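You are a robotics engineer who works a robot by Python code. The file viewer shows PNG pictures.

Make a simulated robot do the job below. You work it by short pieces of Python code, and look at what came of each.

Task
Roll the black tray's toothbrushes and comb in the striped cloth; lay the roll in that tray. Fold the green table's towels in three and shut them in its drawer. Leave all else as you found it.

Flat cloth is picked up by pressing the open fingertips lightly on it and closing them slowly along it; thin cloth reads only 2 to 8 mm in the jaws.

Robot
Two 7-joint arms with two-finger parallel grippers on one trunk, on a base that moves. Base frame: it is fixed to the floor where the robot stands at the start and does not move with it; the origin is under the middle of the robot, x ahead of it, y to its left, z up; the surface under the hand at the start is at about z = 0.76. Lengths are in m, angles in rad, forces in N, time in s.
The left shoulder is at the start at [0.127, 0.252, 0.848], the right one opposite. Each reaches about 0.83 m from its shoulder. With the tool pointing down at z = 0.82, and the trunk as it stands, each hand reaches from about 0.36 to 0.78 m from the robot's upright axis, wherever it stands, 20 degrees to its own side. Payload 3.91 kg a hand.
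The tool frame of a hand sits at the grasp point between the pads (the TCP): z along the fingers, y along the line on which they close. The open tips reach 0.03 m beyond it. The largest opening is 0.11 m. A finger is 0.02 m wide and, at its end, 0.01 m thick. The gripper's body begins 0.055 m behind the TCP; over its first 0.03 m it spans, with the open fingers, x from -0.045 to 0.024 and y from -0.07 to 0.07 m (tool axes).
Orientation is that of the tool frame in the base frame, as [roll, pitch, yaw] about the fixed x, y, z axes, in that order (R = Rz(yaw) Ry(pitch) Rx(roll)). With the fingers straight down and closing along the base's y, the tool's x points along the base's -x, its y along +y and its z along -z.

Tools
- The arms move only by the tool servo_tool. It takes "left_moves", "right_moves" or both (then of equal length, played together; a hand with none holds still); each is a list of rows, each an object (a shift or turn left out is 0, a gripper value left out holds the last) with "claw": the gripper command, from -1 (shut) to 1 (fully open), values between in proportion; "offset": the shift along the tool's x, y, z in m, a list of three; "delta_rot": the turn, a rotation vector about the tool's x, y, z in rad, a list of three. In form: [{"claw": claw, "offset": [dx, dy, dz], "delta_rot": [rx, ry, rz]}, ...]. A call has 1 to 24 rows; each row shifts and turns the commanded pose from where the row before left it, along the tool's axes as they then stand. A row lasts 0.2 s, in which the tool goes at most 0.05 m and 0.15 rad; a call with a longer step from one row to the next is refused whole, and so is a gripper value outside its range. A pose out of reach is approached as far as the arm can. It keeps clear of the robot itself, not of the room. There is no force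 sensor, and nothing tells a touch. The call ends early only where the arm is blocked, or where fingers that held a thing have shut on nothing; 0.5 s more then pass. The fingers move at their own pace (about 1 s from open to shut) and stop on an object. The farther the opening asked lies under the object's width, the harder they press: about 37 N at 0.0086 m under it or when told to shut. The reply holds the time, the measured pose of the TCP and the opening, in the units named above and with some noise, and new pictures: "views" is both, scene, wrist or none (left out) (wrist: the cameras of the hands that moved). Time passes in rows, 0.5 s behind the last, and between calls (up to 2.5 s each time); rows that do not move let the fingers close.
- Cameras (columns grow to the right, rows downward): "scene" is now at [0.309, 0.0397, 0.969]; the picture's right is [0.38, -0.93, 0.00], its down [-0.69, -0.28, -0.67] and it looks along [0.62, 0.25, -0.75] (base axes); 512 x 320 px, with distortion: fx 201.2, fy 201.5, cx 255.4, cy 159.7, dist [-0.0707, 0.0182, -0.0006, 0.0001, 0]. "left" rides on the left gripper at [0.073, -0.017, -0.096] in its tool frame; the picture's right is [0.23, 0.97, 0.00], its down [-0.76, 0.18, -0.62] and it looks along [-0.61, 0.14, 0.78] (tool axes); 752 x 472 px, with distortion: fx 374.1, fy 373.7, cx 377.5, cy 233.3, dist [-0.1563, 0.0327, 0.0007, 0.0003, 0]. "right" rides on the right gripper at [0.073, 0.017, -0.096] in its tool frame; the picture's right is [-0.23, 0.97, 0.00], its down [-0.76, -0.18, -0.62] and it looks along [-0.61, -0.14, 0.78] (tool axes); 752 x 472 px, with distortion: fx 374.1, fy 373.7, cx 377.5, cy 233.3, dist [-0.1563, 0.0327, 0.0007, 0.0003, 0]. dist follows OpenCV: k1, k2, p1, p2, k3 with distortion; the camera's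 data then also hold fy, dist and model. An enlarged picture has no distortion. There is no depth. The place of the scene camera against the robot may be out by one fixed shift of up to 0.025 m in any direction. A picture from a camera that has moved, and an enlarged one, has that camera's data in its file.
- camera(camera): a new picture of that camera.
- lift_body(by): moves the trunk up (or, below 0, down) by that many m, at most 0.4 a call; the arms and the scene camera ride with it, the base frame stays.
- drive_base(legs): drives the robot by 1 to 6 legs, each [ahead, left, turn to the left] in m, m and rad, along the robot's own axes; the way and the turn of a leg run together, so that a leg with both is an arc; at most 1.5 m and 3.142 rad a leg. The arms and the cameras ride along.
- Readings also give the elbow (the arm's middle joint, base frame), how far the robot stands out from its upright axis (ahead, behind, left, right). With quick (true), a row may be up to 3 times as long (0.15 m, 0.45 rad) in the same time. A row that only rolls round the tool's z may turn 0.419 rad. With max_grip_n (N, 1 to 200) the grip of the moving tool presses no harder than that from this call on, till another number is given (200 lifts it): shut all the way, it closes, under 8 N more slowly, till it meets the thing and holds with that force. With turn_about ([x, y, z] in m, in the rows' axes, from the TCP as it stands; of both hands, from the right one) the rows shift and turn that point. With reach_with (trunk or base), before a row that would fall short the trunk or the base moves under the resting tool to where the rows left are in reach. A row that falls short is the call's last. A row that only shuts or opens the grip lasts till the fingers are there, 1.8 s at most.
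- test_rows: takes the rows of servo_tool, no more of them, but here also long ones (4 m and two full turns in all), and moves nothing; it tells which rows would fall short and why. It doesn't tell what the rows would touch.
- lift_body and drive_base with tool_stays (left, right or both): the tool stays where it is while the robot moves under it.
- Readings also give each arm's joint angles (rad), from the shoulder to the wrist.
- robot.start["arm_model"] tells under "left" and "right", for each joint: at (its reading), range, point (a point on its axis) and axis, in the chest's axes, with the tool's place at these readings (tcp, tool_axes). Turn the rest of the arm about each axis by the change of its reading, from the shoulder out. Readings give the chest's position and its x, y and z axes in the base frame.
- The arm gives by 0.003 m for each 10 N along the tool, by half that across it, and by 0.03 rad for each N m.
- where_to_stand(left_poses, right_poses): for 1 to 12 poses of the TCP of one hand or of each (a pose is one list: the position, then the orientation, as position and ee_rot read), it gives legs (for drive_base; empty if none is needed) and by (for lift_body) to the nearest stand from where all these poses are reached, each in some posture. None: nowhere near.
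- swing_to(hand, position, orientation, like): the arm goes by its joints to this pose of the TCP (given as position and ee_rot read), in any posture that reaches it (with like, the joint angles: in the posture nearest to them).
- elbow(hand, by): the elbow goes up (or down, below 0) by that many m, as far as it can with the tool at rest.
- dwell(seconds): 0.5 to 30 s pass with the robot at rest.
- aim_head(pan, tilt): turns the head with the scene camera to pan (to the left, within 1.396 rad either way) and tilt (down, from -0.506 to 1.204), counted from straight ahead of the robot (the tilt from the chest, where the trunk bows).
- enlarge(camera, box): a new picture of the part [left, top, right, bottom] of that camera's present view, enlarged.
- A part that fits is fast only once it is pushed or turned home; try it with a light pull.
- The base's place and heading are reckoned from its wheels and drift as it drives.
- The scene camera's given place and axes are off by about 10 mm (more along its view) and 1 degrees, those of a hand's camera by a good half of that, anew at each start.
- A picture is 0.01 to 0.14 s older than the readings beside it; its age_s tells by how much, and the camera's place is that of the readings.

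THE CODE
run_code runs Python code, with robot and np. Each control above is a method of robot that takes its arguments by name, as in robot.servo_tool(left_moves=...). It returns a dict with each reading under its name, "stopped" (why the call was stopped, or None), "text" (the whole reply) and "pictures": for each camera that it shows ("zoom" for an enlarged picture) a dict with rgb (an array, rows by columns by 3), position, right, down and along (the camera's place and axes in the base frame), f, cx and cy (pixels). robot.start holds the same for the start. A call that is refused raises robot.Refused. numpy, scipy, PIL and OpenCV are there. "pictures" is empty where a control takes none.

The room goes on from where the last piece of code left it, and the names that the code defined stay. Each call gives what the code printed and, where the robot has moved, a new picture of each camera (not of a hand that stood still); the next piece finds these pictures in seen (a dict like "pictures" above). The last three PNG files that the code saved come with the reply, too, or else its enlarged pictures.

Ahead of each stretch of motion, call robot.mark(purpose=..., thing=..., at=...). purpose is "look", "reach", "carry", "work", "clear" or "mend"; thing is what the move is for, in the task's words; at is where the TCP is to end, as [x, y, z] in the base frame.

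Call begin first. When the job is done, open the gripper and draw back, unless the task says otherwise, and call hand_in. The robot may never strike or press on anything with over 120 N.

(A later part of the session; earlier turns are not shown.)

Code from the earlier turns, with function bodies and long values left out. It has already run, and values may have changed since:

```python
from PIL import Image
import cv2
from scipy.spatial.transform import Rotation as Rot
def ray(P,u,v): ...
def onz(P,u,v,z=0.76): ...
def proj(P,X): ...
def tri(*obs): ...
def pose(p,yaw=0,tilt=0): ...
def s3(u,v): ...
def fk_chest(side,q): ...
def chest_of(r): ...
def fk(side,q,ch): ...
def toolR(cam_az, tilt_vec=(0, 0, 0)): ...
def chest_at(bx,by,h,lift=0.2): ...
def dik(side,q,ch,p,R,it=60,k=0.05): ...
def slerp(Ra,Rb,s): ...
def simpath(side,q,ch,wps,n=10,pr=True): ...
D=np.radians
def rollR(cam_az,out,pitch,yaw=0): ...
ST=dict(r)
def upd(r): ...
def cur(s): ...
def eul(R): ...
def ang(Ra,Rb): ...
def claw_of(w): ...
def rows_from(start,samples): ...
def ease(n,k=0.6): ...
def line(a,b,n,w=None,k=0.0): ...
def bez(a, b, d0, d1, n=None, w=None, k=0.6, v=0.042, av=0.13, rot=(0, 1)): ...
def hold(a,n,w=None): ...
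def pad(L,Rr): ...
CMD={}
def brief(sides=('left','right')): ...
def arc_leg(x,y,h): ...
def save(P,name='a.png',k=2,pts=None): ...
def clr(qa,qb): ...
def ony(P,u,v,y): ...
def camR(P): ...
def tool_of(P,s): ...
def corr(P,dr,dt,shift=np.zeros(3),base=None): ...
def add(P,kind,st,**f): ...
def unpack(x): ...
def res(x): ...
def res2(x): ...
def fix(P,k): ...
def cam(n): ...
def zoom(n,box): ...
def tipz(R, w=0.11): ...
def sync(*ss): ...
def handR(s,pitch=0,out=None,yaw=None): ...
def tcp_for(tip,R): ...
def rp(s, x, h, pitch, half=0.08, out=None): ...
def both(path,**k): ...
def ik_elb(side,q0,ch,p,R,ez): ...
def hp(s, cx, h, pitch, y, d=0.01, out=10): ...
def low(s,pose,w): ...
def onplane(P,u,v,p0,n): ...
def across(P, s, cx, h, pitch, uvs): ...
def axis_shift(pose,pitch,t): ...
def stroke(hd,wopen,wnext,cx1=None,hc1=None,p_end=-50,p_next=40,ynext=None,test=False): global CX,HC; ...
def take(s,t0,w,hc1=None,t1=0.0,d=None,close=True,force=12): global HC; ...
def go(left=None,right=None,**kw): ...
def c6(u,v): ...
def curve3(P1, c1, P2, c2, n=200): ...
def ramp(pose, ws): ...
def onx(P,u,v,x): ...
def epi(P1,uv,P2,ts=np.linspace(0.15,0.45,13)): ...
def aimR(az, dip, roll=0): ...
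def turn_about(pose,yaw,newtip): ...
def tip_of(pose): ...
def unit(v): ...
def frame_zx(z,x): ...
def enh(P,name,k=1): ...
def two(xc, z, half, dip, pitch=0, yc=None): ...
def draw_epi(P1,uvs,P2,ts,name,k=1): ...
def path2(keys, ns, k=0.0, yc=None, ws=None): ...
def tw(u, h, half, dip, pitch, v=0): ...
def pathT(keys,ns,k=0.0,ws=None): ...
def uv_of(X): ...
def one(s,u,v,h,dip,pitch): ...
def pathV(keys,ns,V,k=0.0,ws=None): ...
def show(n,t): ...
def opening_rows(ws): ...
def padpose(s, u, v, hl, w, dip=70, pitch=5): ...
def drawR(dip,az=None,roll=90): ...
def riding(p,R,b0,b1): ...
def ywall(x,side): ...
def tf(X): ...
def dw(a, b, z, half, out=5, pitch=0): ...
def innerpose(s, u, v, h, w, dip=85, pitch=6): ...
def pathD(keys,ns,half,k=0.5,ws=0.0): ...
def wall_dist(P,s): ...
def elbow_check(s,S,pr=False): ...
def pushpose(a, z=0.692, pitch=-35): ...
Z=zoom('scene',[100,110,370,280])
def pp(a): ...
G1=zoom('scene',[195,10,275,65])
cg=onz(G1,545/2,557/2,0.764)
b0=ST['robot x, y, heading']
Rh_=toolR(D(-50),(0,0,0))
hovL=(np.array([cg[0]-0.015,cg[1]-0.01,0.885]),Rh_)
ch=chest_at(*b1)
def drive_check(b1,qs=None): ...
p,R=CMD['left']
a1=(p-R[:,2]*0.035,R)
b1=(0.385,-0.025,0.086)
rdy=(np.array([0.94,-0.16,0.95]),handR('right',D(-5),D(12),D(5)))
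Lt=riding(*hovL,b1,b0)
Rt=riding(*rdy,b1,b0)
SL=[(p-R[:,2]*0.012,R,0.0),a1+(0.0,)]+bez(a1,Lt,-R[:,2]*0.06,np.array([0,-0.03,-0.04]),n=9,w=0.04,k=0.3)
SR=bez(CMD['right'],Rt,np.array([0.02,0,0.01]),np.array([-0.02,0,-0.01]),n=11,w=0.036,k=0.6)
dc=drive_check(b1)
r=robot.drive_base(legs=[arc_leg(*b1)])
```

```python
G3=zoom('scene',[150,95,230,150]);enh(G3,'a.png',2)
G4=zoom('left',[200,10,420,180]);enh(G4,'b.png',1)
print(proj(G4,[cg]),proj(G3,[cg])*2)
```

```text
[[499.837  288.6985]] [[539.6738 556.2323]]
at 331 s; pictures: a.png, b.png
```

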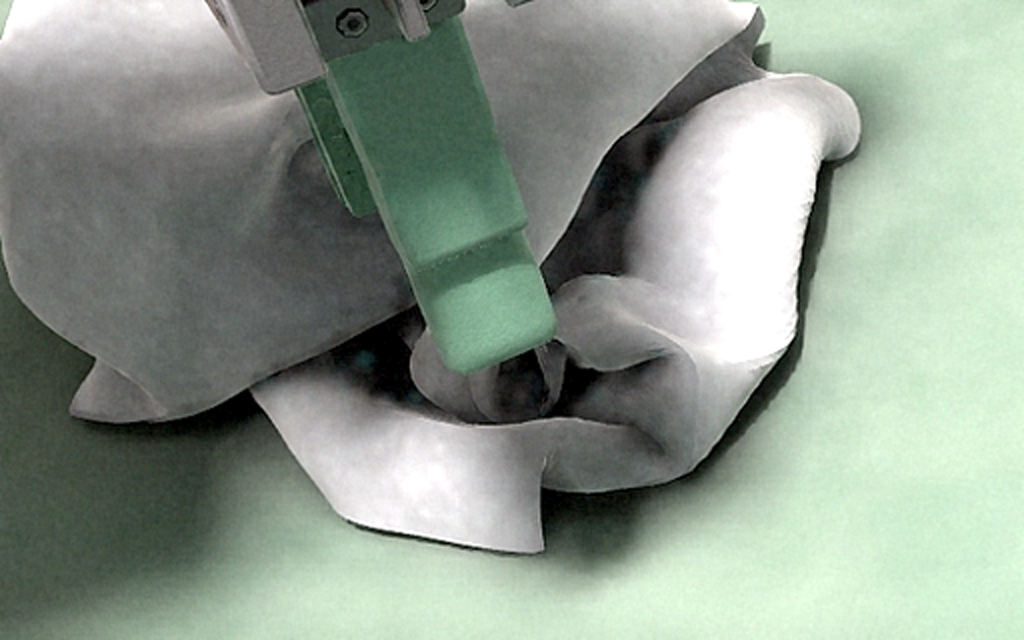

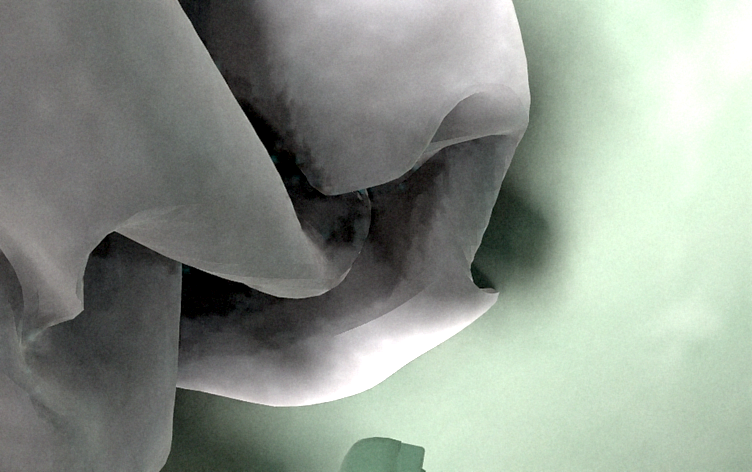

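```python
print('corner',tri((G1,545/2,557/2),(G3,543/2,552/2),(G4,498,291)))
print('fold',tri((G1,553/2,470/2),(G3,548/2,440/2),(G4,470,265)),tri((G1,553/2,470/2),(G4,470,265)))
rimG1=[(u/2,v/2) for u,v in[(345,480),(380,463),(470,465),(555,468),(580,482),(610,492),(625,515)]]
print('ridge G3-G1');curve3(G3,[(u/2,v/2) for u,v in[(400,405),(480,425),(560,419),(600,422),(635,428),(665,455)]],G1,rimG1)
print('edge G4-G1');curve3(G4,[(472,262),(483,232),(495,200),(510,165),(522,135)],G1,[(u/2,v/2) for u,v in[(555,470),(580,482),(612,495),(628,518),(685,450)]])
G5=zoom('scene',[178,120,208,146]);enh(G5,'a.png',2)
G6=zoom('left',[290,55,380,150]);enh(G6,'b.png',1)
```

```text
corner (array([0.953 , 0.1887, 0.7643]), [0.0004, 0.0008, 0.0007])
fold (array([0.9657, 0.185 , 0.7877]), [0.0011, 0.0006, 0.0008]) (array([0.9654, 0.1852, 0.7875]), [0.0009, 0.0009])
ridge G3-G1
(200.0, 202.5) (array([0.9786, 0.2237, 0.7816]), [0.0, 0.0])
(240.0, 212.5) (array([0.9709, 0.2019, 0.7856]), [0.0, 0.0])
(280.0, 209.5) (array([0.9775, 0.1865, 0.7823]), [0.0, 0.0])
(300.0, 211.0) (array([0.9832, 0.1804, 0.776 ]), [0.0, 0.0])
(317.5, 214.0) (array([0.9851, 0.1735, 0.7729]), [0.0, 0.0])
(332.5, 227.5) (array([0.98  , 0.1659, 0.7703]), [0.0, 0.0])
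edge G4-G1
(472, 262) (array([0.9656, 0.1837, 0.787 ]), [0.0, 0.0])
(483, 232) (array([0.968 , 0.1791, 0.7836]), [0.0, 0.0])
(495, 200) (array([0.9707, 0.1742, 0.7804]), [0.0, 0.0])
(510, 165) (array([0.9733, 0.1685, 0.7769]), [0.0001, 0.0001])
(522, 135) (array([0.9753, 0.1641, 0.7711]), [0.0, 0.0])
at 331 s; pictures: a.png, b.png
```

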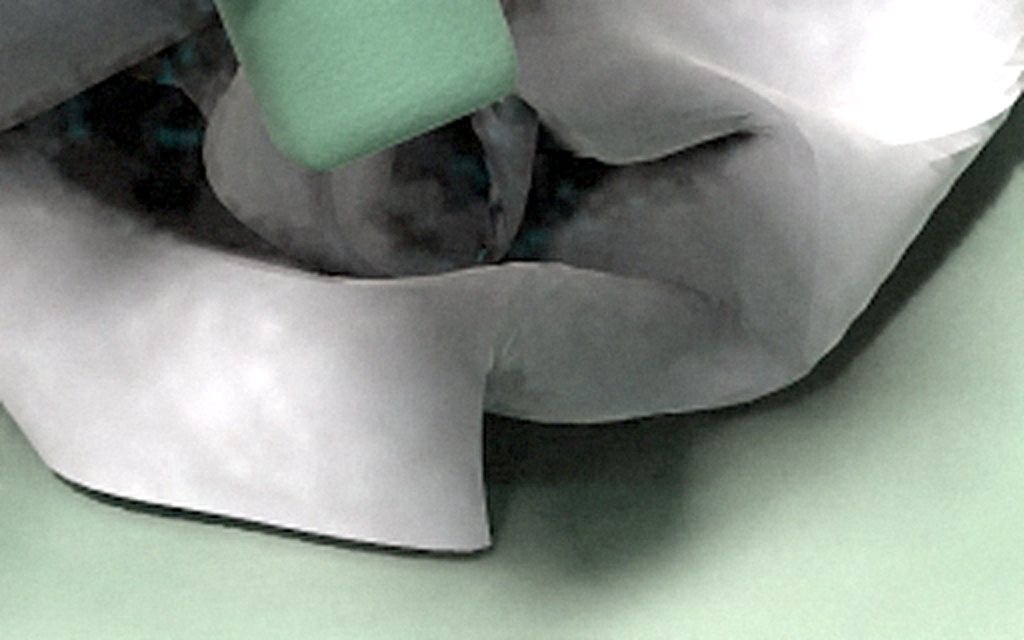

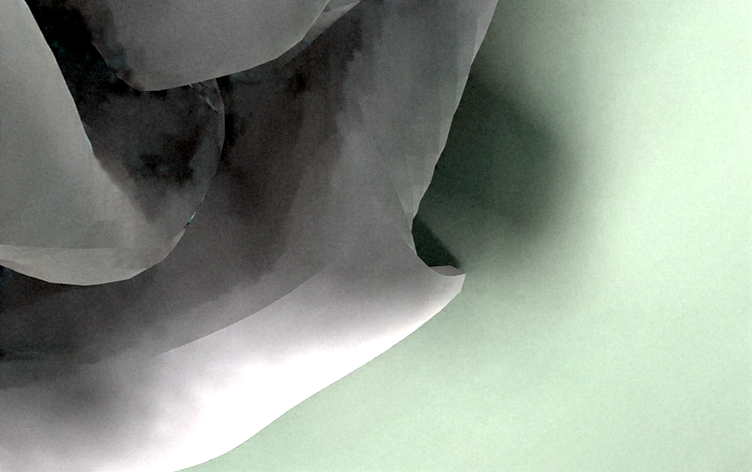

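```python
print('other fold',onz(G6,215,180,0.775),onz(G6,215,180,0.79),onz(G6,160,260,0.78),onz(G1,500/2,466/2,0.775))
Rp=toolR(D(-85));tp=np.array([0.9665,0.198,0.7645])
gp=(tcp_for(tp,Rp),Rp)
S=bez(CMD['left'],gp,np.array([0.005,0.005,-0.02]),np.array([-0.003,0,0.06]),n=7,w=0.034,k=0.6,rot=(0,0.7))
robot.mark(purpose='reach',thing='grey towel',at=[float(x) for x in gp[0]])
go(left=S)
Z=zoom('left',[260,90,500,280]);enh(Z,'a.png',1)
```

```text
other fold [0.9795 0.202  0.775 ] [0.9812 0.1968 0.79  ] [0.9775 0.2112 0.78  ] [0.9931 0.2095 0.775 ]
Traceback (most recent call last):
  File "code174", line 6, in <module>
    go(left=S)
    ~~^^^^^^^^
  File "code66", line 20, in go
    return _go2(left,right,**kw)
  File "code26", line 13, in go
    r=_go(left,right,start=st,quiet=True,**kw)
  File "code11", line 54, in go
    r=upd(robot.servo_tool(**{s+'_moves':rows[s][i:i+m] for s in S},**kw))
          ~~~~~~~~~~~~~~~~^^^^^^^^^^^^^^^^^^^^^^^^^^^^^^^^^^^^^^^^^^^^^^^
Refused: row 3 steps farther than a row can; nothing moved
at 331 s; pictures: scene
```

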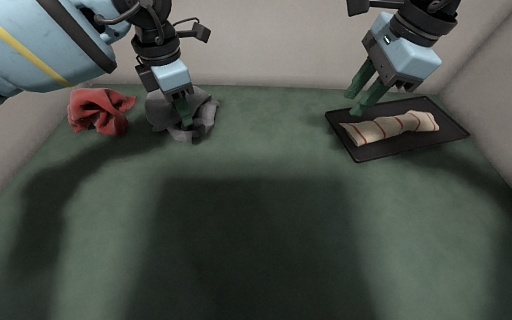

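```python
cup5=[(u/2,v/2) for u,v in[(240,70),(205,140),(215,195),(290,250),(400,278),(490,262),(525,210),(537,150),(520,100)]]
curve3(G6,[(205,82),(222,110),(222,150),(195,210),(160,260),(100,283)],G5,cup5)
print('crest');curve3(G6,[(330,263),(250,318),(160,355)],G5,[(u/2,v/2) for u,v in[(150,235),(250,262),(350,280),(450,270),(520,262)]])
```

```text
(205, 82) (array([0.9871, 0.197 , 0.7713]), [0.0001, 0.0001])
(222, 110) (array([0.9842, 0.1966, 0.7741]), [0.0001, 0.0001])
(222, 150) (array([0.9814, 0.1989, 0.7759]), [0.0001, 0.0001])
(195, 210) (array([0.9789, 0.2049, 0.7782]), [0.0, 0.0])
(160, 260) (array([0.9777, 0.2107, 0.7813]), [0.0001, 0.0001])
(100, 283) (array([0.9802, 0.2169, 0.7834]), [0.0, 0.0])
crest
(330, 263) (array([0.9679, 0.193 , 0.7903]), [0.0, 0.0])
(250, 318) (array([0.9684, 0.2045, 0.7886]), [0.0, 0.0])
(160, 355) (array([0.9711, 0.2157, 0.7875]), [0.0, 0.0])
at 331 s; pictures: none, as the robot has not moved
```

```python
Rp=toolR(D(-82));tp=np.array([0.9605,0.1935,0.767])
gp=(tcp_for(tp,Rp),Rp)
S=bez(CMD['left'],gp,np.array([0.005,0.005,-0.02]),np.array([-0.006,0,0.06]),n=8,w=0.03,k=0.5,rot=(0,0.8))
go(left=S,quiet=True)
Z=zoom('left',[260,90,500,280]);enh(Z,'a.png',1)
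```

```text
at 334 s; pictures: scene, left, a.png
```

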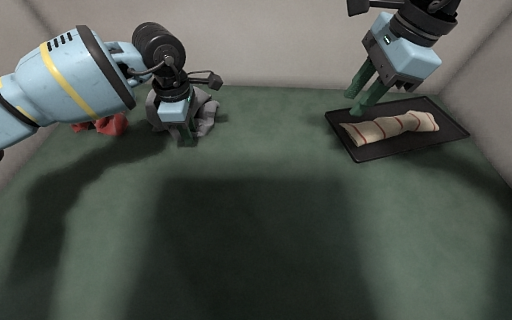

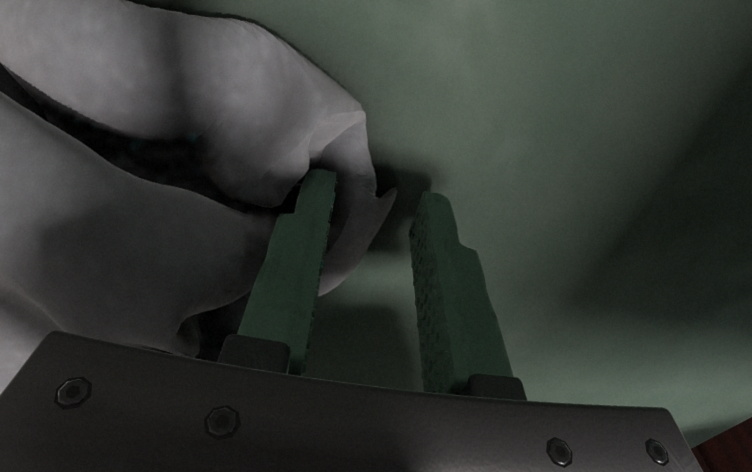

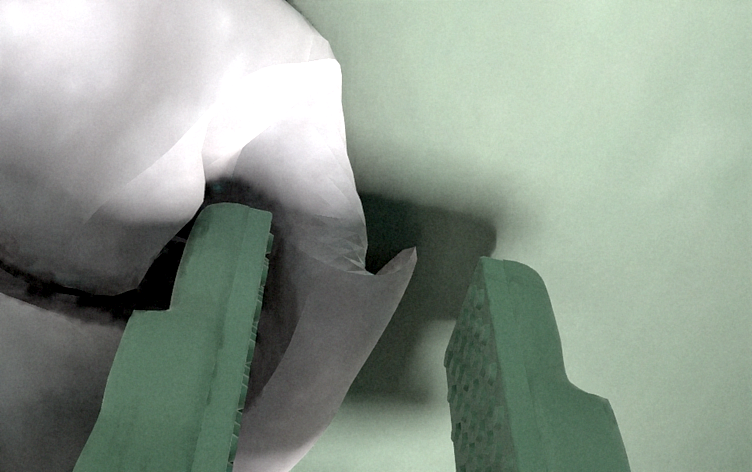

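```python
G7=zoom('scene',[168,118,218,156]);enh(G7,'a.png',2)
o,d=ray(Z,415,247)
for z in(0.76,0.77,0.78,0.79): X=onz(Z,415,247,z);print(X,proj(G7,[X])*2)
G8=zoom('right',[100,0,400,160]);enh(G8,'b.png',1);print(proj(cam('right'),[tp]))
```

```text
[0.9526 0.1883 0.76  ] [[502.5802 436.6253]]
[0.9553 0.1829 0.77  ] [[526.5308 383.0752]]
[0.958  0.1774 0.78  ] [[551.1359 328.0618]]
[0.9608 0.172  0.79  ] [[576.4226 271.5243]]
[[  108.7762 -2795.3706]]
at 334 s; pictures: a.png, b.png
```

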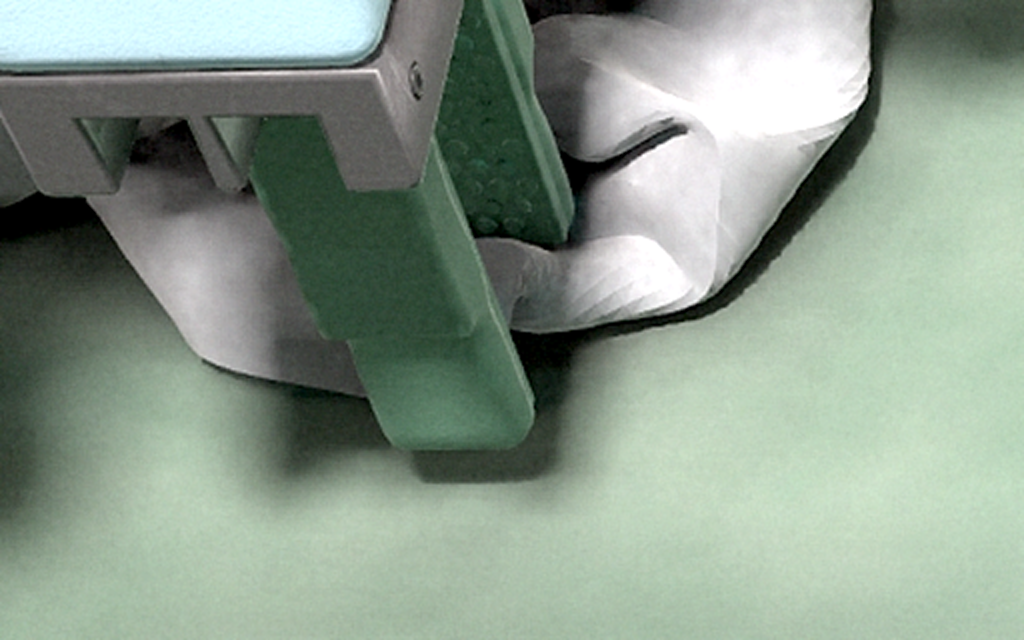

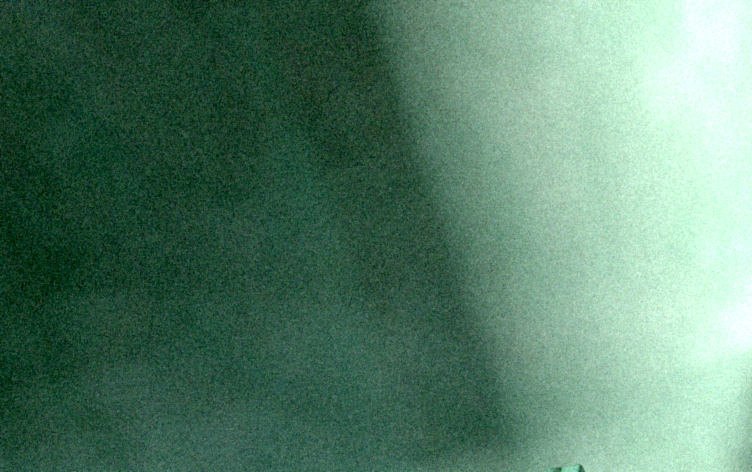

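```python
go(left=[(gp[0]+[0.002,0,-0.001],Rp,0.018),(gp[0]+[0.004,0,-0.002],Rp,0.0)],quiet=True);print(ST['left_opening'])
Ru=handR('left',D(-10),D(50),D(5));top=(tcp_for([0.90,0.04,1.26],Ru),Ru)
S=bez(CMD['left'],top,np.array([-0.01,-0.01,0.18]),np.array([0.02,0.04,-0.15]),w=0.0,k=0.5,v=0.04)
rd2=(np.array([0.90,-0.20,0.98]),handR('right',D(-10),D(40),D(5)))
SR=bez(CMD['right'],rd2,np.zeros(3),np.zeros(3),n=len(S),w=0.036,k=0.8)
robot.mark(purpose='work',thing='grey towel',at=[float(x) for x in top[0]])
print(go(left=S,test=True))
```

```text
0.0029
left wall clearance 0.099 end q [ 2.44  0.36 -0.85  1.31 -1.21  1.57 -0.43] elbow [0.73 0.36 1.16]
every row is in reach
True
at 335 s; pictures: scene, left
```

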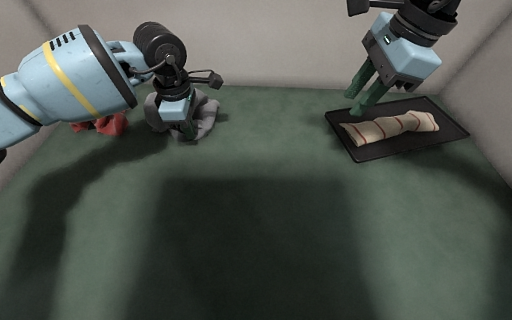

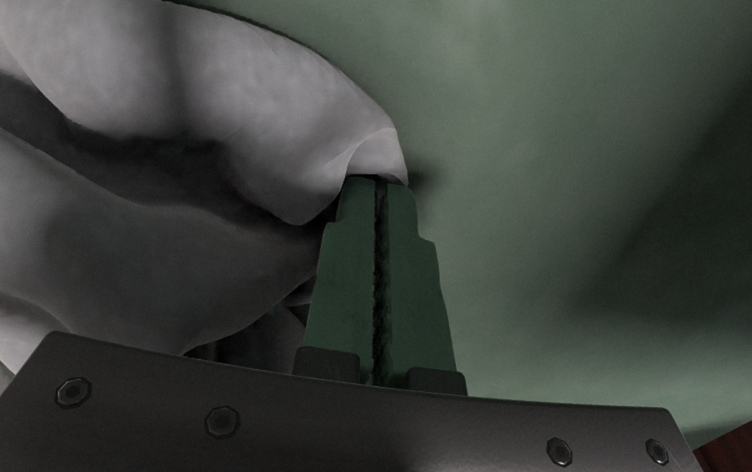

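```python
Ra=aimR(60,10,0);rd2=(tcp_for([0.87,-0.14,1.0],Ra),Ra)
SR=bez(CMD['right'],rd2,np.zeros(3),np.zeros(3),n=len(S),w=0.036,k=0.5)
if go(left=S,right=SR,test=True): go(left=S,right=SR)
```

```text
left wall clearance 0.099 end q [ 2.44  0.36 -0.85  1.31 -1.21  1.57 -0.43] elbow [0.73 0.36 1.16]
right wall clearance -0.051 end q [ 2.17  1.43 -1.65  2.42 -1.83  0.14  0.23] elbow [ 0.59 -0.58  1.05]
TOO NEAR THE WALL
at 335 s; pictures: none, as the robot has not moved
```

```python
ch=chest_of(ST)
def scan(s,p,R,n=14):
    S_=line(CMD[s],(p,R),n);m,q,el=elbow_check(s,S_);q,e,er,pts=dik(s,q,ch,p,R);return m,max(e,er*0.2),q
for x,y in[(0.90,-0.05),(0.90,0.05),(0.96,-0.05),(0.96,0.05),(1.0,0.0),(0.96,0.12)]:
    row=[]
    for az in(10,30,50,70,90,110):
        R=aimR(az,0,0);m,e,q=scan('right',tcp_for([x,y,0.99],R),R);row.append('%d:%.2f/%.2f'%(az,m,e))
    print(x,y,row)
```

```text
0.9 -0.05 ['10:0.02/0.00', '30:0.01/0.05', '50:-0.01/0.00', '70:-0.01/0.00', '90:0.01/0.00', '110:0.04/0.00']
0.9 0.05 ['10:0.05/0.00', '30:0.04/0.04', '50:0.04/0.00', '70:0.04/0.00', '90:0.05/0.00', '110:0.06/0.00']
0.96 -0.05 ['10:0.03/0.01', '30:0.01/0.02', '50:0.00/0.00', '70:0.01/0.00', '90:0.03/0.00', '110:0.06/0.00']
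0.96 0.05 ['10:0.05/0.00', '30:0.05/0.06', '50:0.04/0.00', '70:0.05/0.00', '90:0.06/0.00', '110:0.07/0.00']
1.0 0.0 ['10:0.05/0.01', '30:0.04/0.04', '50:0.03/0.00', '70:0.04/0.00', '90:0.06/0.00', '110:0.07/0.00']
0.96 0.12 ['10:0.07/0.00', '30:0.06/0.03', '50:0.06/0.00', '70:0.07/0.00', '90:0.07/0.00', '110:0.07/0.00']
at 335 s; pictures: none, as the robot has not moved
```

```python
top=(tcp_for([0.95,0.12,1.26],Ru),Ru)
Ra=aimR(88,10,0);rd2=(tcp_for([0.955,-0.02,1.0],Ra),Ra)
S=bez(CMD['left'],top,np.array([-0.01,-0.01,0.18]),np.array([0.0,0.03,-0.15]),w=0.0,k=0.5,v=0.04)
SR=bez(CMD['right'],rd2,np.array([0.02,0.04,0.01]),np.array([0,-0.02,0]),n=len(S),w=0.036,k=0.5)
robot.mark(purpose='work',thing='grey towel',at=[float(x) for x in top[0]])
if go(left=S,right=SR,test=True): go(left=S,right=SR)
```

```text
left wall clearance 0.091 end q [ 2.47  0.41 -0.87  1.04 -1.17  1.68 -0.7 ] elbow [0.72 0.37 1.17]
right wall clearance 0.046 end q [ 1.89  0.82 -1.27  1.73 -0.64  0.66 -1.09] elbow [ 0.75 -0.47  1.  ]
every row is in reach
t 338.6
  l [0.9436 0.1419 1.2797] z [ 0.18 -0.75 -0.63] open 0.0029 q [ 2.43  0.38 -0.78  1.04 -1.25  1.73 -0.68] elb [0.73 0.37 1.16]
  r [ 0.9548 -0.0496  1.0056] z [ 0.04  0.98 -0.17] open 0.0343 q [ 1.9   0.83 -1.28  1.73 -0.63  0.65 -1.1 ] elb [ 0.75 -0.47  1.  ]
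   lag l [-0.0011 -0.0007  0.0007] 0.003
   lag r [ 0.0008 -0.0001  0.0004] 0.003
at 339 s; pictures: scene, right, left
```

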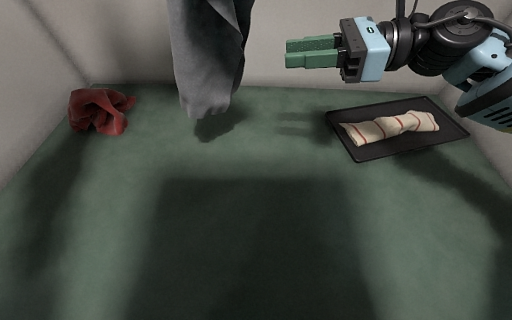

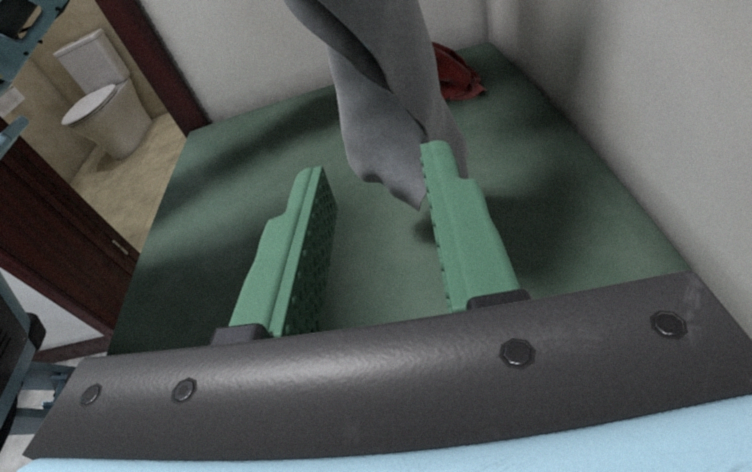

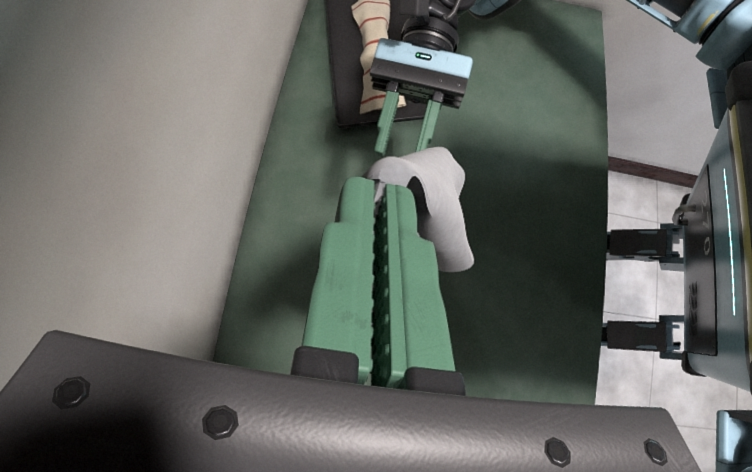

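```python
robot.mark(purpose='look',thing='grey towel',at=[float(x) for x in cur('left')[0]])
r=robot.aim_head(pan=0.1,tilt=0.35);upd(r)
Ps=cam('scene');print(proj(Ps,[[0.95,0.12,1.26],[0.95,0.12,1.0],[0.95,0.12,0.78]]))
Z1=zoom('scene',[130,10,330,170]);enh(Z1,'a.png',2)
Z2=zoom('scene',[130,140,330,300]);enh(Z2,'b.png',2)
Z3=zoom('right',[240,0,540,230]);enh(Z3,'c.png',1)
```

```text
[[217.8833  62.9458]
 [225.5265 225.9467]
 [230.3531 306.6524]]
at 341 s; pictures: scene, a.png, b.png, c.png
```

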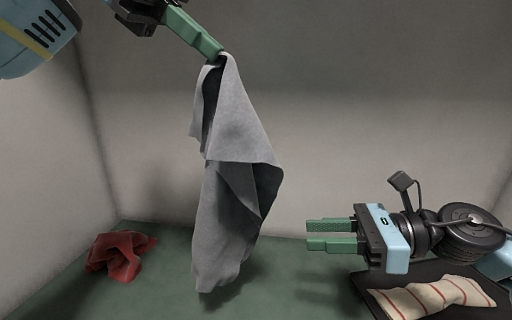

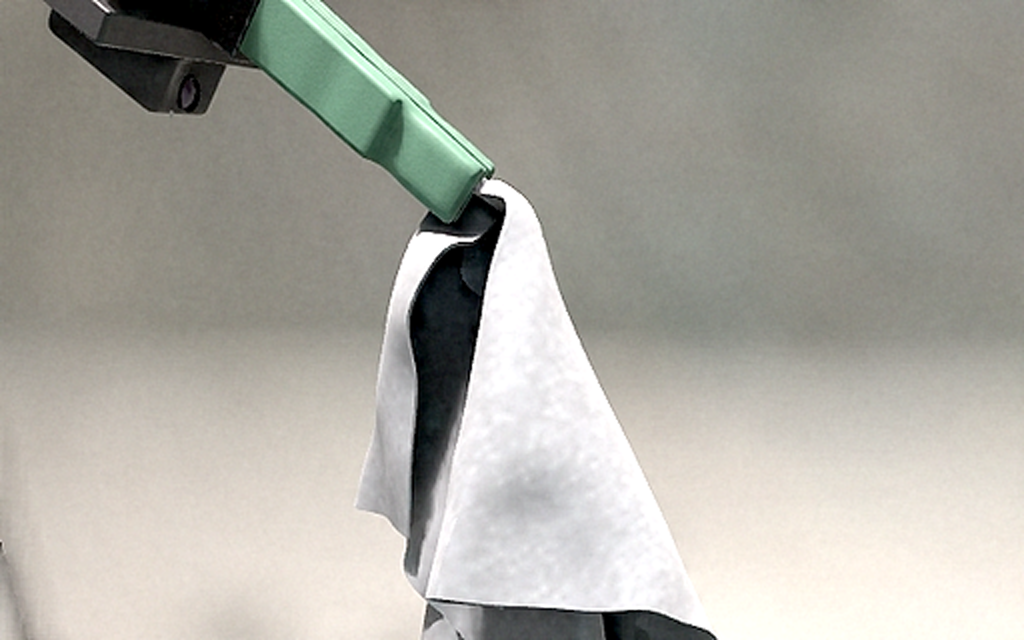

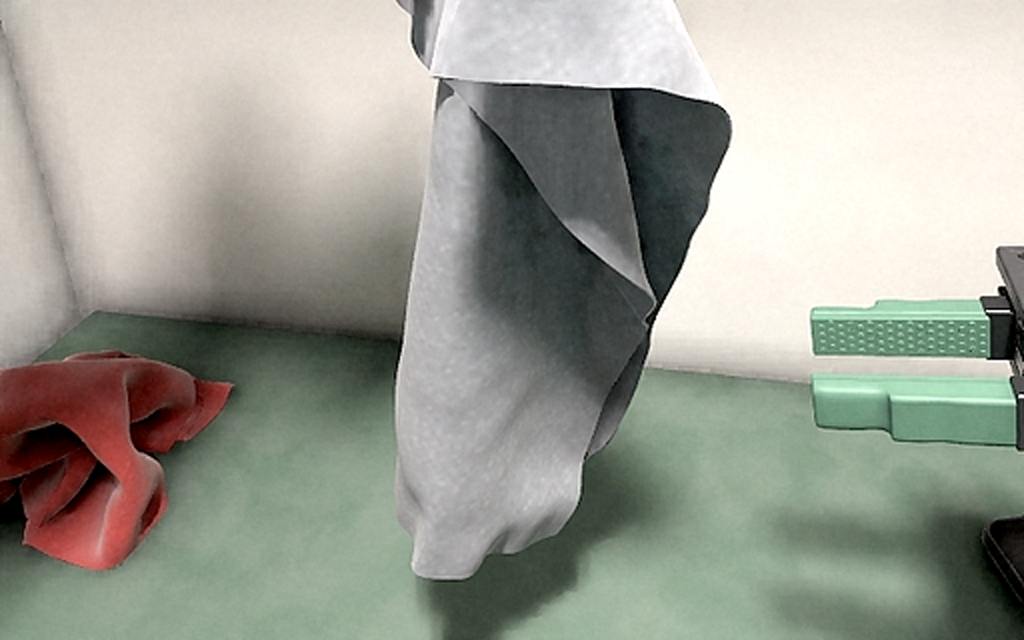

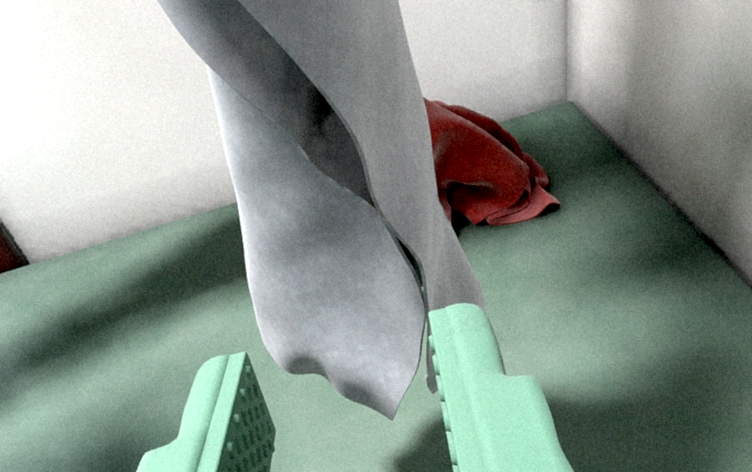

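```python
Z4=zoom('left',[330,120,530,300]);enh(Z4,'a.png',1)
def epi_pts(P1,u,v,P2,ts):
    o,d=ray(P1,u,v);return [(np.round(o+d*t,3),np.round(proj(P2,[o+d*t])[0])) for t in ts]
for nm,(u,v) in{'P':(428,598),'Pmid':(560,608),'Pfold':(700,622),'Q':(358,507)}.items():
    print(nm,epi_pts(Z1,u/2,v/2,Z4,[0.26,0.29,0.32,0.35,0.38]))
```

```text
P [(array([0.897, 0.121, 1.143]), array([423., 399.])), (array([0.922, 0.133, 1.133]), array([316., 424.])), (array([0.948, 0.145, 1.123]), array([215., 448.])), (array([0.974, 0.157, 1.113]), array([121., 470.])), (array([0.999, 0.169, 1.103]), array([ 33., 490.]))]
Pmid [(array([0.91 , 0.08 , 1.138]), array([401., 247.])), (array([0.937, 0.087, 1.128]), array([299., 259.])), (array([0.964, 0.094, 1.117]), array([204., 270.])), (array([0.991, 0.101, 1.107]), array([115., 281.])), (array([1.018, 0.109, 1.096]), array([ 33., 291.]))]
Pfold [(array([0.916, 0.033, 1.135]), array([409.,  95.])), (array([0.944, 0.034, 1.124]), array([313.,  96.])), (array([0.972, 0.036, 1.113]), array([224.,  97.])), (array([1.   , 0.038, 1.102]), array([141.,  98.])), (array([1.028, 0.04 , 1.091]), array([65., 99.]))]
Q [(array([0.896, 0.142, 1.173]), array([435., 475.])), (array([0.921, 0.157, 1.167]), array([311., 512.])), (array([0.947, 0.171, 1.16 ]), array([192., 546.])), (array([0.972, 0.185, 1.153]), array([ 78., 579.])), (array([0.998, 0.2  , 1.147]), array([-31., 611.]))]
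at 344 s; pictures: a.png
```

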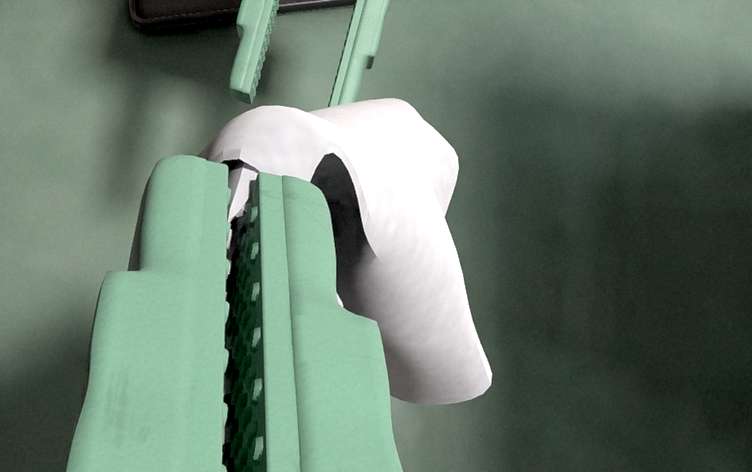

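```python
Rz=lambda a:Rot.from_euler('z',D(a)).as_matrix()
q0=np.array(ST['left_joint angles']);ch=chest_of(ST)
for tip in([0.96,0.13,1.225],[0.96,0.18,1.225],[0.92,0.15,1.225]):
    print(tip);W=[]
    for a in(50,90,115,135):
        R=Rz(a)@Ru;W.append((tcp_for(tip,R),R))
    simpath('left',q0,ch,W)
for x,y in[(0.98,0.08),(0.94,0.10)]:
    row=[]
    for az in(30,40,50,60,70,90):
        R=aimR(az,0,0);m,e,q=scan('right',tcp_for([x,y,1.11],R),R);row.append('%d:%.2f/%.2f q6 %.2f'%(az,m,e,q[5]))
    print(x,y,row)
```

```text
[0.96, 0.13, 1.225]
l [0.939 0.14  1.244] q [ 2.49  0.57 -1.04  1.64 -1.7   1.51  0.34] err 0.000 elb [0.7  0.42 1.17] y 0.38..0.42
l [0.937 0.125 1.244] q [ 2.69  0.36 -1.29  1.59 -1.93  1.82  1.01] err 0.000 elb [0.7  0.35 1.23] y 0.35..0.41
l [0.942 0.116 1.244] q [ 2.83  0.17 -1.54  1.35 -1.86  1.96  1.31] err 0.000 elb [0.7  0.29 1.26] y 0.29..0.35
l [0.948 0.11  1.244] q [ 2.95 -0.04 -1.84  1.03 -1.64  1.99  1.45] err 0.003 elb [0.68 0.22 1.28] y 0.22..0.28
[0.96, 0.18, 1.225]
l [0.939 0.19  1.244] q [ 2.46  0.67 -1.    1.64 -1.66  1.52  0.24] err 0.000 elb [0.68 0.44 1.15] y 0.38..0.44
l [0.937 0.175 1.244] q [ 2.66  0.49 -1.26  1.64 -1.94  1.82  0.94] err 0.000 elb [0.69 0.39 1.21] y 0.39..0.44
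l [0.942 0.166 1.244] q [ 2.81  0.3  -1.52  1.44 -1.89  1.96  1.26] err 0.000 elb [0.69 0.33 1.26] y 0.33..0.38
l [0.948 0.16  1.244] q [ 2.95  0.11 -1.83  1.17 -1.68  1.99  1.45] err 0.000 elb [0.68 0.26 1.29] y 0.26..0.32
[0.92, 0.15, 1.225]
l [0.899 0.16  1.244] q [ 2.49  0.66 -0.99  1.77 -1.64  1.55  0.39] err 0.000 elb [0.68 0.44 1.16] y 0.38..0.44
l [0.897 0.145 1.244] q [ 2.72  0.46 -1.28  1.74 -1.86  1.87  1.07] err 0.000 elb [0.69 0.38 1.23] y 0.38..0.44
l [0.902 0.136 1.244] q [ 2.9   0.28 -1.56  1.54 -1.75  1.99  1.4 ] err 0.000 elb [0.67 0.32 1.28] y 0.32..0.37
l [0.908 0.13  1.244] q [ 2.95  0.09 -1.81  1.29 -1.58  1.99  1.57] err 0.035 elb [0.68 0.26 1.29] y 0.26..0.31
0.98 0.08 ['30:0.05/0.00 q6 -1.09', '40:0.05/0.00 q6 -0.87', '50:0.05/0.00 q6 -0.65', '60:0.05/0.00 q6 -0.40', '70:0.06/0.00 q6 -0.06', '90:0.06/0.00 q6 0.61']
0.94 0.1 ['30:0.05/0.00 q6 -1.21', '40:0.05/0.00 q6 -1.00', '50:0.05/0.00 q6 -0.77', '60:0.05/0.00 q6 -0.53', '70:0.05/0.00 q6 -0.24', '90:0.06/0.00 q6 0.47']
at 344 s; pictures: none, as the robot has not moved
```

```python
Rr=Rz(130)@Ru;t0=tip_of(CMD['left']);t1=np.array([0.96,0.17,1.225]);n=20
SL=[(tcp_for(t0+(t1-t0)*s,Rz(130*s)@Ru),Rz(130*s)@Ru,0.0) for s in ease(n,0.5)]
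Ra=aimR(55,0,0);pg=(tcp_for([0.925,0.035,1.105],Ra),Ra)
SR=bez(CMD['right'],pg,np.array([0,0,0.03]),np.array([-0.01,-0.02,0]),n=n,w=0.036,k=0.7)
robot.mark(purpose='work',thing='grey towel',at=[float(x) for x in SL[-1][0]])
if go(left=SL,right=SR,test=True): go(left=SL,right=SR)
Z1=zoom('scene',[110,60,310,220]);enh(Z1,'a.png',2)
```

```text
left wall clearance 0.100 end q [ 2.91  0.14 -1.73  1.23 -1.75  1.99  1.42] elbow [0.68 0.27 1.28]
right wall clearance 0.035 end q [ 2.83  0.64 -2.16  2.22 -0.29 -0.61 -0.8 ] elbow [ 0.73 -0.42  1.22]
every row is in reach
t 348.3
  l [0.9457 0.151  1.2451] z [ 0.46  0.62 -0.63] open 0.0024 q [ 2.9   0.14 -1.72  1.23 -1.76  2.01  1.41] elb [0.69 0.27 1.28]
  r [0.9081 0.0098 1.1051] z [ 0.57  0.82 -0.  ] open 0.0343 q [ 2.77  0.68 -2.09  2.22 -0.23 -0.59 -0.91] elb [ 0.74 -0.43  1.2 ]
   lag l [-0.0004 -0.0004  0.0011] 0.003
   lag r [ 0.0003 -0.0006  0.0001] 0.006
at 348 s; pictures: scene, right, left, a.png
```

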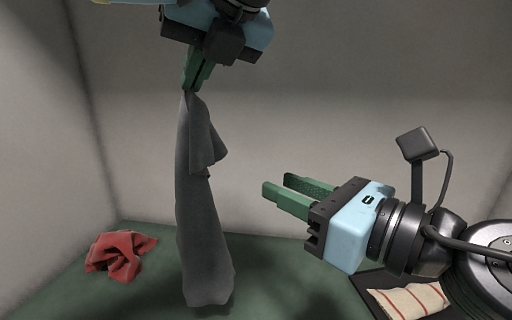

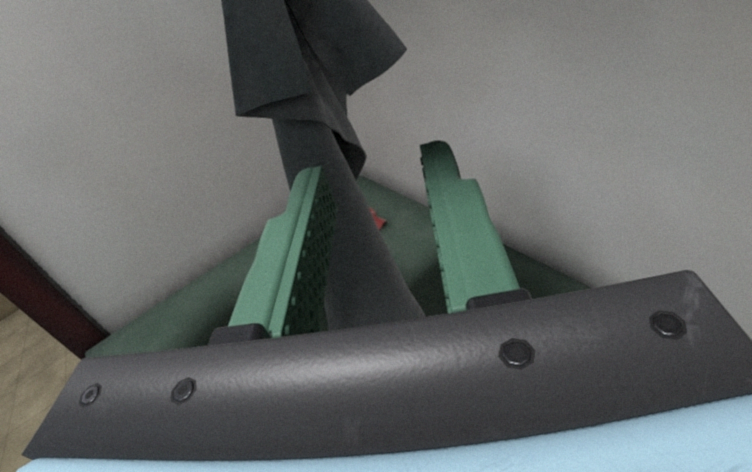

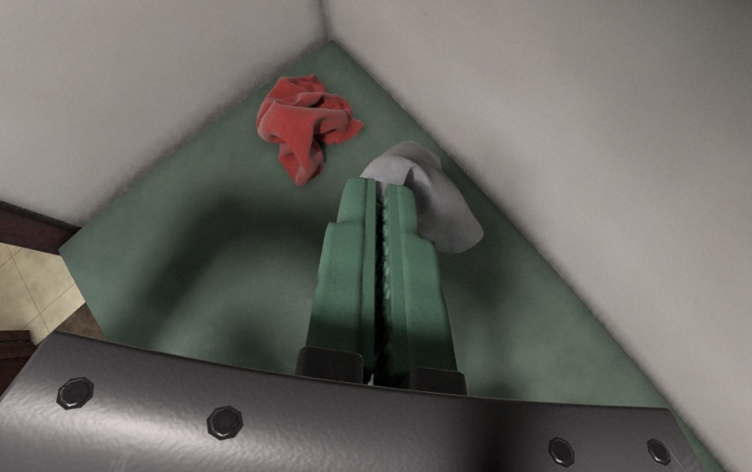

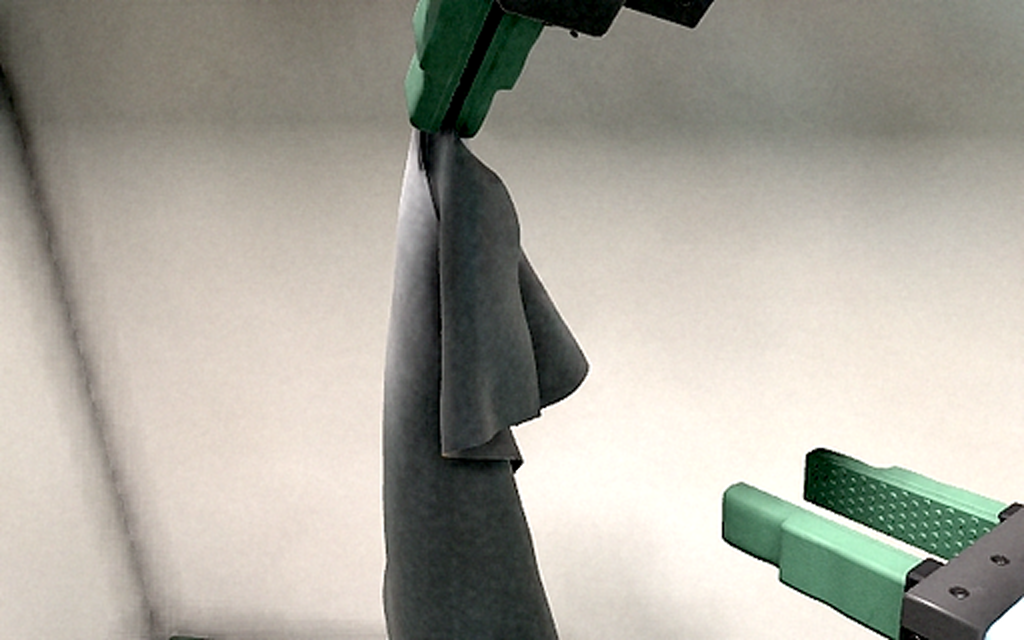

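```python
def enh2(P,name,k=1,lo=2,hi=60):
    im=P['rgb'].astype(np.float32);a,b=np.percentile(im,lo),np.percentile(im,hi)
    im=np.clip((im-a*0.6)/(b-a*0.6),0,1)*255;Image.fromarray(cv2.resize(im.astype(np.uint8),None,fx=k,fy=k,interpolation=cv2.INTER_CUBIC)).save(name)
Z2=zoom('right',[190,0,450,170]);enh2(Z2,'a.png',1,hi=50)
Z1=zoom('scene',[160,100,260,180]);enh2(Z1,'b.png',2,hi=33)
Z3=zoom('left',[350,120,510,270]);enh(Z3,'c.png',1)
```

```text
at 350 s; pictures: a.png, b.png, c.png
```

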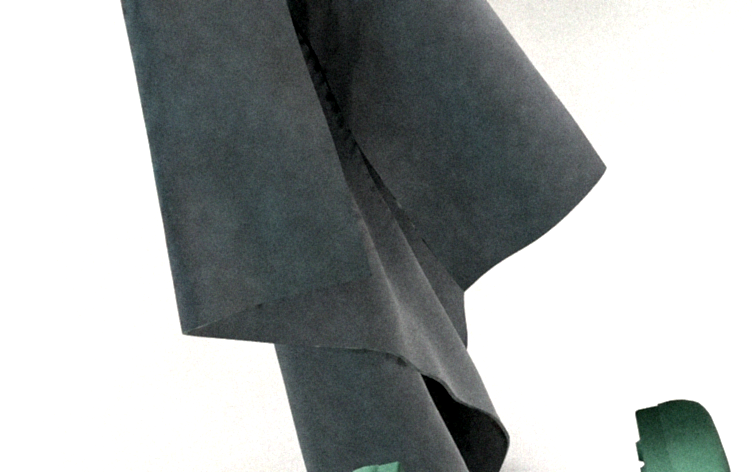

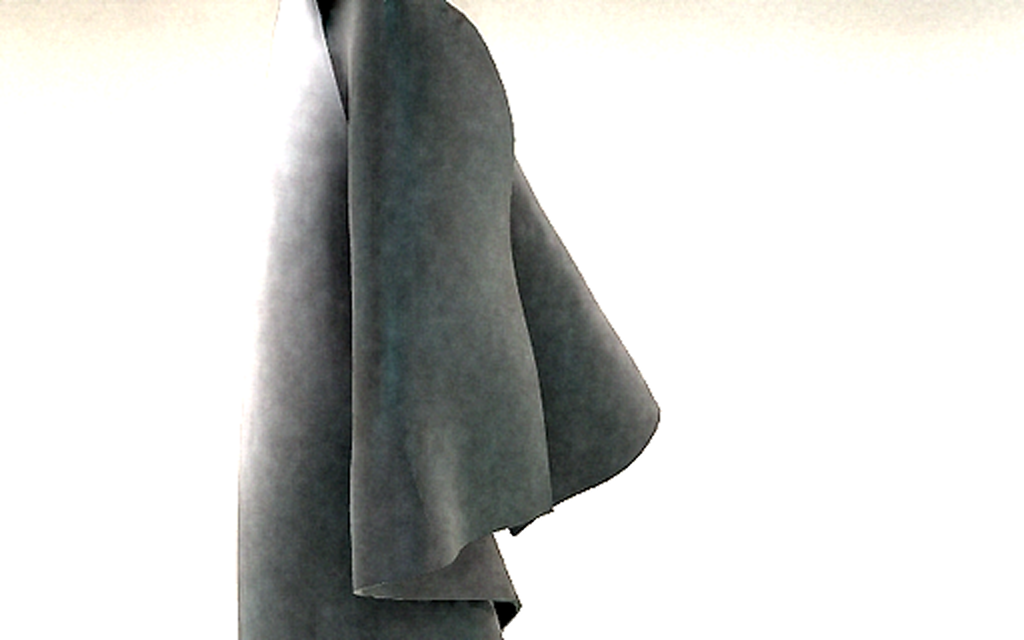

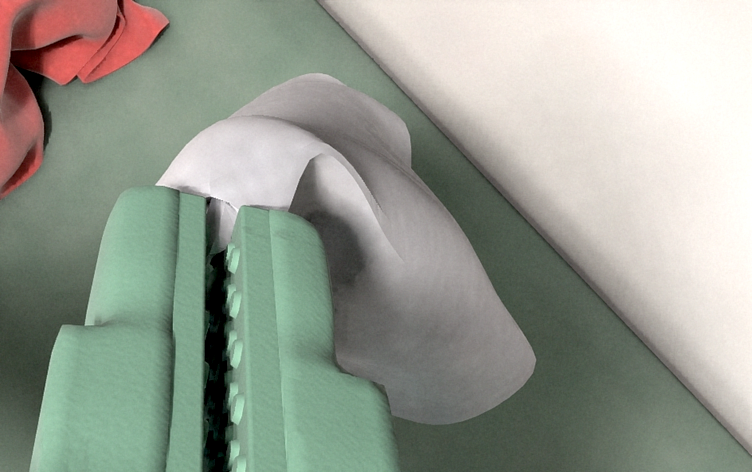

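```python
Qc,e=tri((Z2,370,275),(Z1,553/2,511/2));print('Q',Qc,e)
Qf,e=tri((Z2,183,334),(Z1,354/2,595/2));print('fold',Qf,e)
print('long edge');curve3(Z1,[(u/2,v/2) for u,v in[(500,528),(465,547),(440,570),(400,582)]],Z2,[(370,275),(300,292),(240,312),(183,334)])
print('short edge');curve3(Z1,[(u/2,v/2) for u,v in[(547,450),(535,360),(513,260),(513,150)]],Z2,[(370,275),(362,230),(340,160),(310,80),(290,0)])
print('back layer edge');curve3(Z1,[(u/2,v/2) for u,v in[(400,599),(450,600),(495,601),(520,605)]],Z2,[(183,334),(280,343),(380,352),(430,378),(490,415),(510,440)])
print('P fold',tri((Z2,605,168),(Z1,660/2,415/2)),'P?',tri((Z2,465,290),(Z1,513/2,535/2)))
```

```text
Q [0.9479 0.1322 1.1169] [0.0005, 0.0005]
fold [0.9056 0.1522 1.116 ] [0.0001, 0.0001]
long edge
(250.0, 264.0) (array([0.9418, 0.1408, 1.1155]), [0.0, 0.0])
(232.5, 273.5) (array([0.9277, 0.1415, 1.1172]), [0.0, 0.0])
(220.0, 285.0) (array([0.9137, 0.1398, 1.1186]), [0.0, 0.0])
(200.0, 291.0) (array([0.9102, 0.1458, 1.1172]), [0.0, 0.0])
short edge
(273.5, 225.0) (array([0.9502, 0.1337, 1.1291]), [0.0001, 0.0001])
(267.5, 180.0) (array([0.9509, 0.1353, 1.1471]), [0.0001, 0.0001])
(256.5, 130.0) (array([0.9532, 0.1394, 1.1658]), [0.0001, 0.0001])
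(256.5, 75.0) (array([0.9556, 0.14  , 1.1783]), [0.0079, 0.0079])
back layer edge
(200.0, 299.5) (array([0.9138, 0.1481, 1.1121]), [0.0, 0.0])
(225.0, 300.0) (array([0.9207, 0.1419, 1.1095]), [0.0, 0.0])
(247.5, 300.5) (array([0.9273, 0.1362, 1.1069]), [0.0, 0.0])
(260.0, 302.5) (array([0.938 , 0.1361, 1.1012]), [0.0, 0.0])
P fold (array([1.0208, 0.1341, 1.1153]), [0.0012, 0.0012]) P? (array([0.9829, 0.1569, 1.0958]), [0.0003, 0.0003])
at 350 s; pictures: none, as the robot has not moved
```

```python
lob=[(410,170),(450,225),(490,290),(520,335),(535,360),(525,385),(490,410),(440,425),(392,416)]
lowZ2=[(605,168),(590,195),(555,230),(510,255),(465,290)]
upZ2=[(490,0),(550,85),(605,168)]
print('lobe vs lower outline');curve3(Z3,lob,Z2,lowZ2)
print('lobe vs upper');curve3(Z3,lob[:5],Z2,upZ2)
print('Z1 lower vs Z2 lower');curve3(Z1,[(u/2,v/2) for u,v in[(660,415),(650,442),(620,472),(570,498),(513,535)]],Z2,lowZ2)
print(proj(Z3,[[1.0208,0.1341,1.1153],[0.9829,0.1569,1.0958],Qc,Qf]))
```

```text
lobe vs lower outline
(410, 170) (array([1.0405, 0.1939, 1.0886]), [0.0001, 0.0001])
(450, 225) (array([1.0362, 0.1754, 1.097 ]), [0.0001, 0.0001])
(490, 290) (array([1.0304, 0.1564, 1.1052]), [0.0, 0.0])
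(520, 335) (array([1.0264, 0.1439, 1.1125]), [0.0, 0.0])
(535, 360) (array([1.024 , 0.1377, 1.1155]), [0.0003, 0.0003])
(525, 385) (array([1.0193, 0.1345, 1.1147]), [0.0, 0.0])
(490, 410) (array([1.011 , 0.1348, 1.1101]), [0.0, 0.0])
(440, 425) (array([1.0012, 0.1388, 1.1056]), [0.0001, 0.0001])
(392, 416) (array([0.9945, 0.147 , 1.1022]), [0.0, 0.0])
lobe vs upper
(410, 170) (array([1.019 , 0.1777, 1.1557]), [0.0048, 0.0048])
(450, 225) (array([1.015 , 0.1658, 1.157 ]), [0.002, 0.002])
(490, 290) (array([1.0129, 0.1529, 1.152 ]), [0.0, 0.0])
(520, 335) (array([1.0208, 0.1435, 1.1275]), [0.0, 0.0])
(535, 360) (array([1.0237, 0.1377, 1.1163]), [0.0003, 0.0003])
Z1 lower vs Z2 lower
(330.0, 207.5) (array([1.0183, 0.1334, 1.115 ]), [0.0, 0.0])
(325.0, 221.0) (array([1.0107, 0.1335, 1.1107]), [0.0, 0.0])
(310.0, 236.0) (array([1.002 , 0.138 , 1.1059]), [0.0, 0.0])
(285.0, 249.0) (array([0.9933, 0.1471, 1.102 ]), [0.0, 0.0])
(256.5, 267.5) (array([0.9845, 0.1576, 1.0955]), [0.0, 0.0])
[[532.4421 381.8852]
 [322.4486 416.0383]
 [271.9542 592.1337]
 [ 50.9834 637.6935]]
at 350 s; pictures: none, as the robot has not moved
```

```python
Z5=zoom('scene',[150,230,270,320]);enh2(Z5,'a.png',2,hi=90)
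Z6=zoom('right',[280,170,470,340]);enh2(Z6,'b.png',1,hi=70)
print(onx(Z5,256,200,0.96))
```

```text
[0.96   0.1718 0.8126]
at 350 s; pictures: a.png, b.png
```

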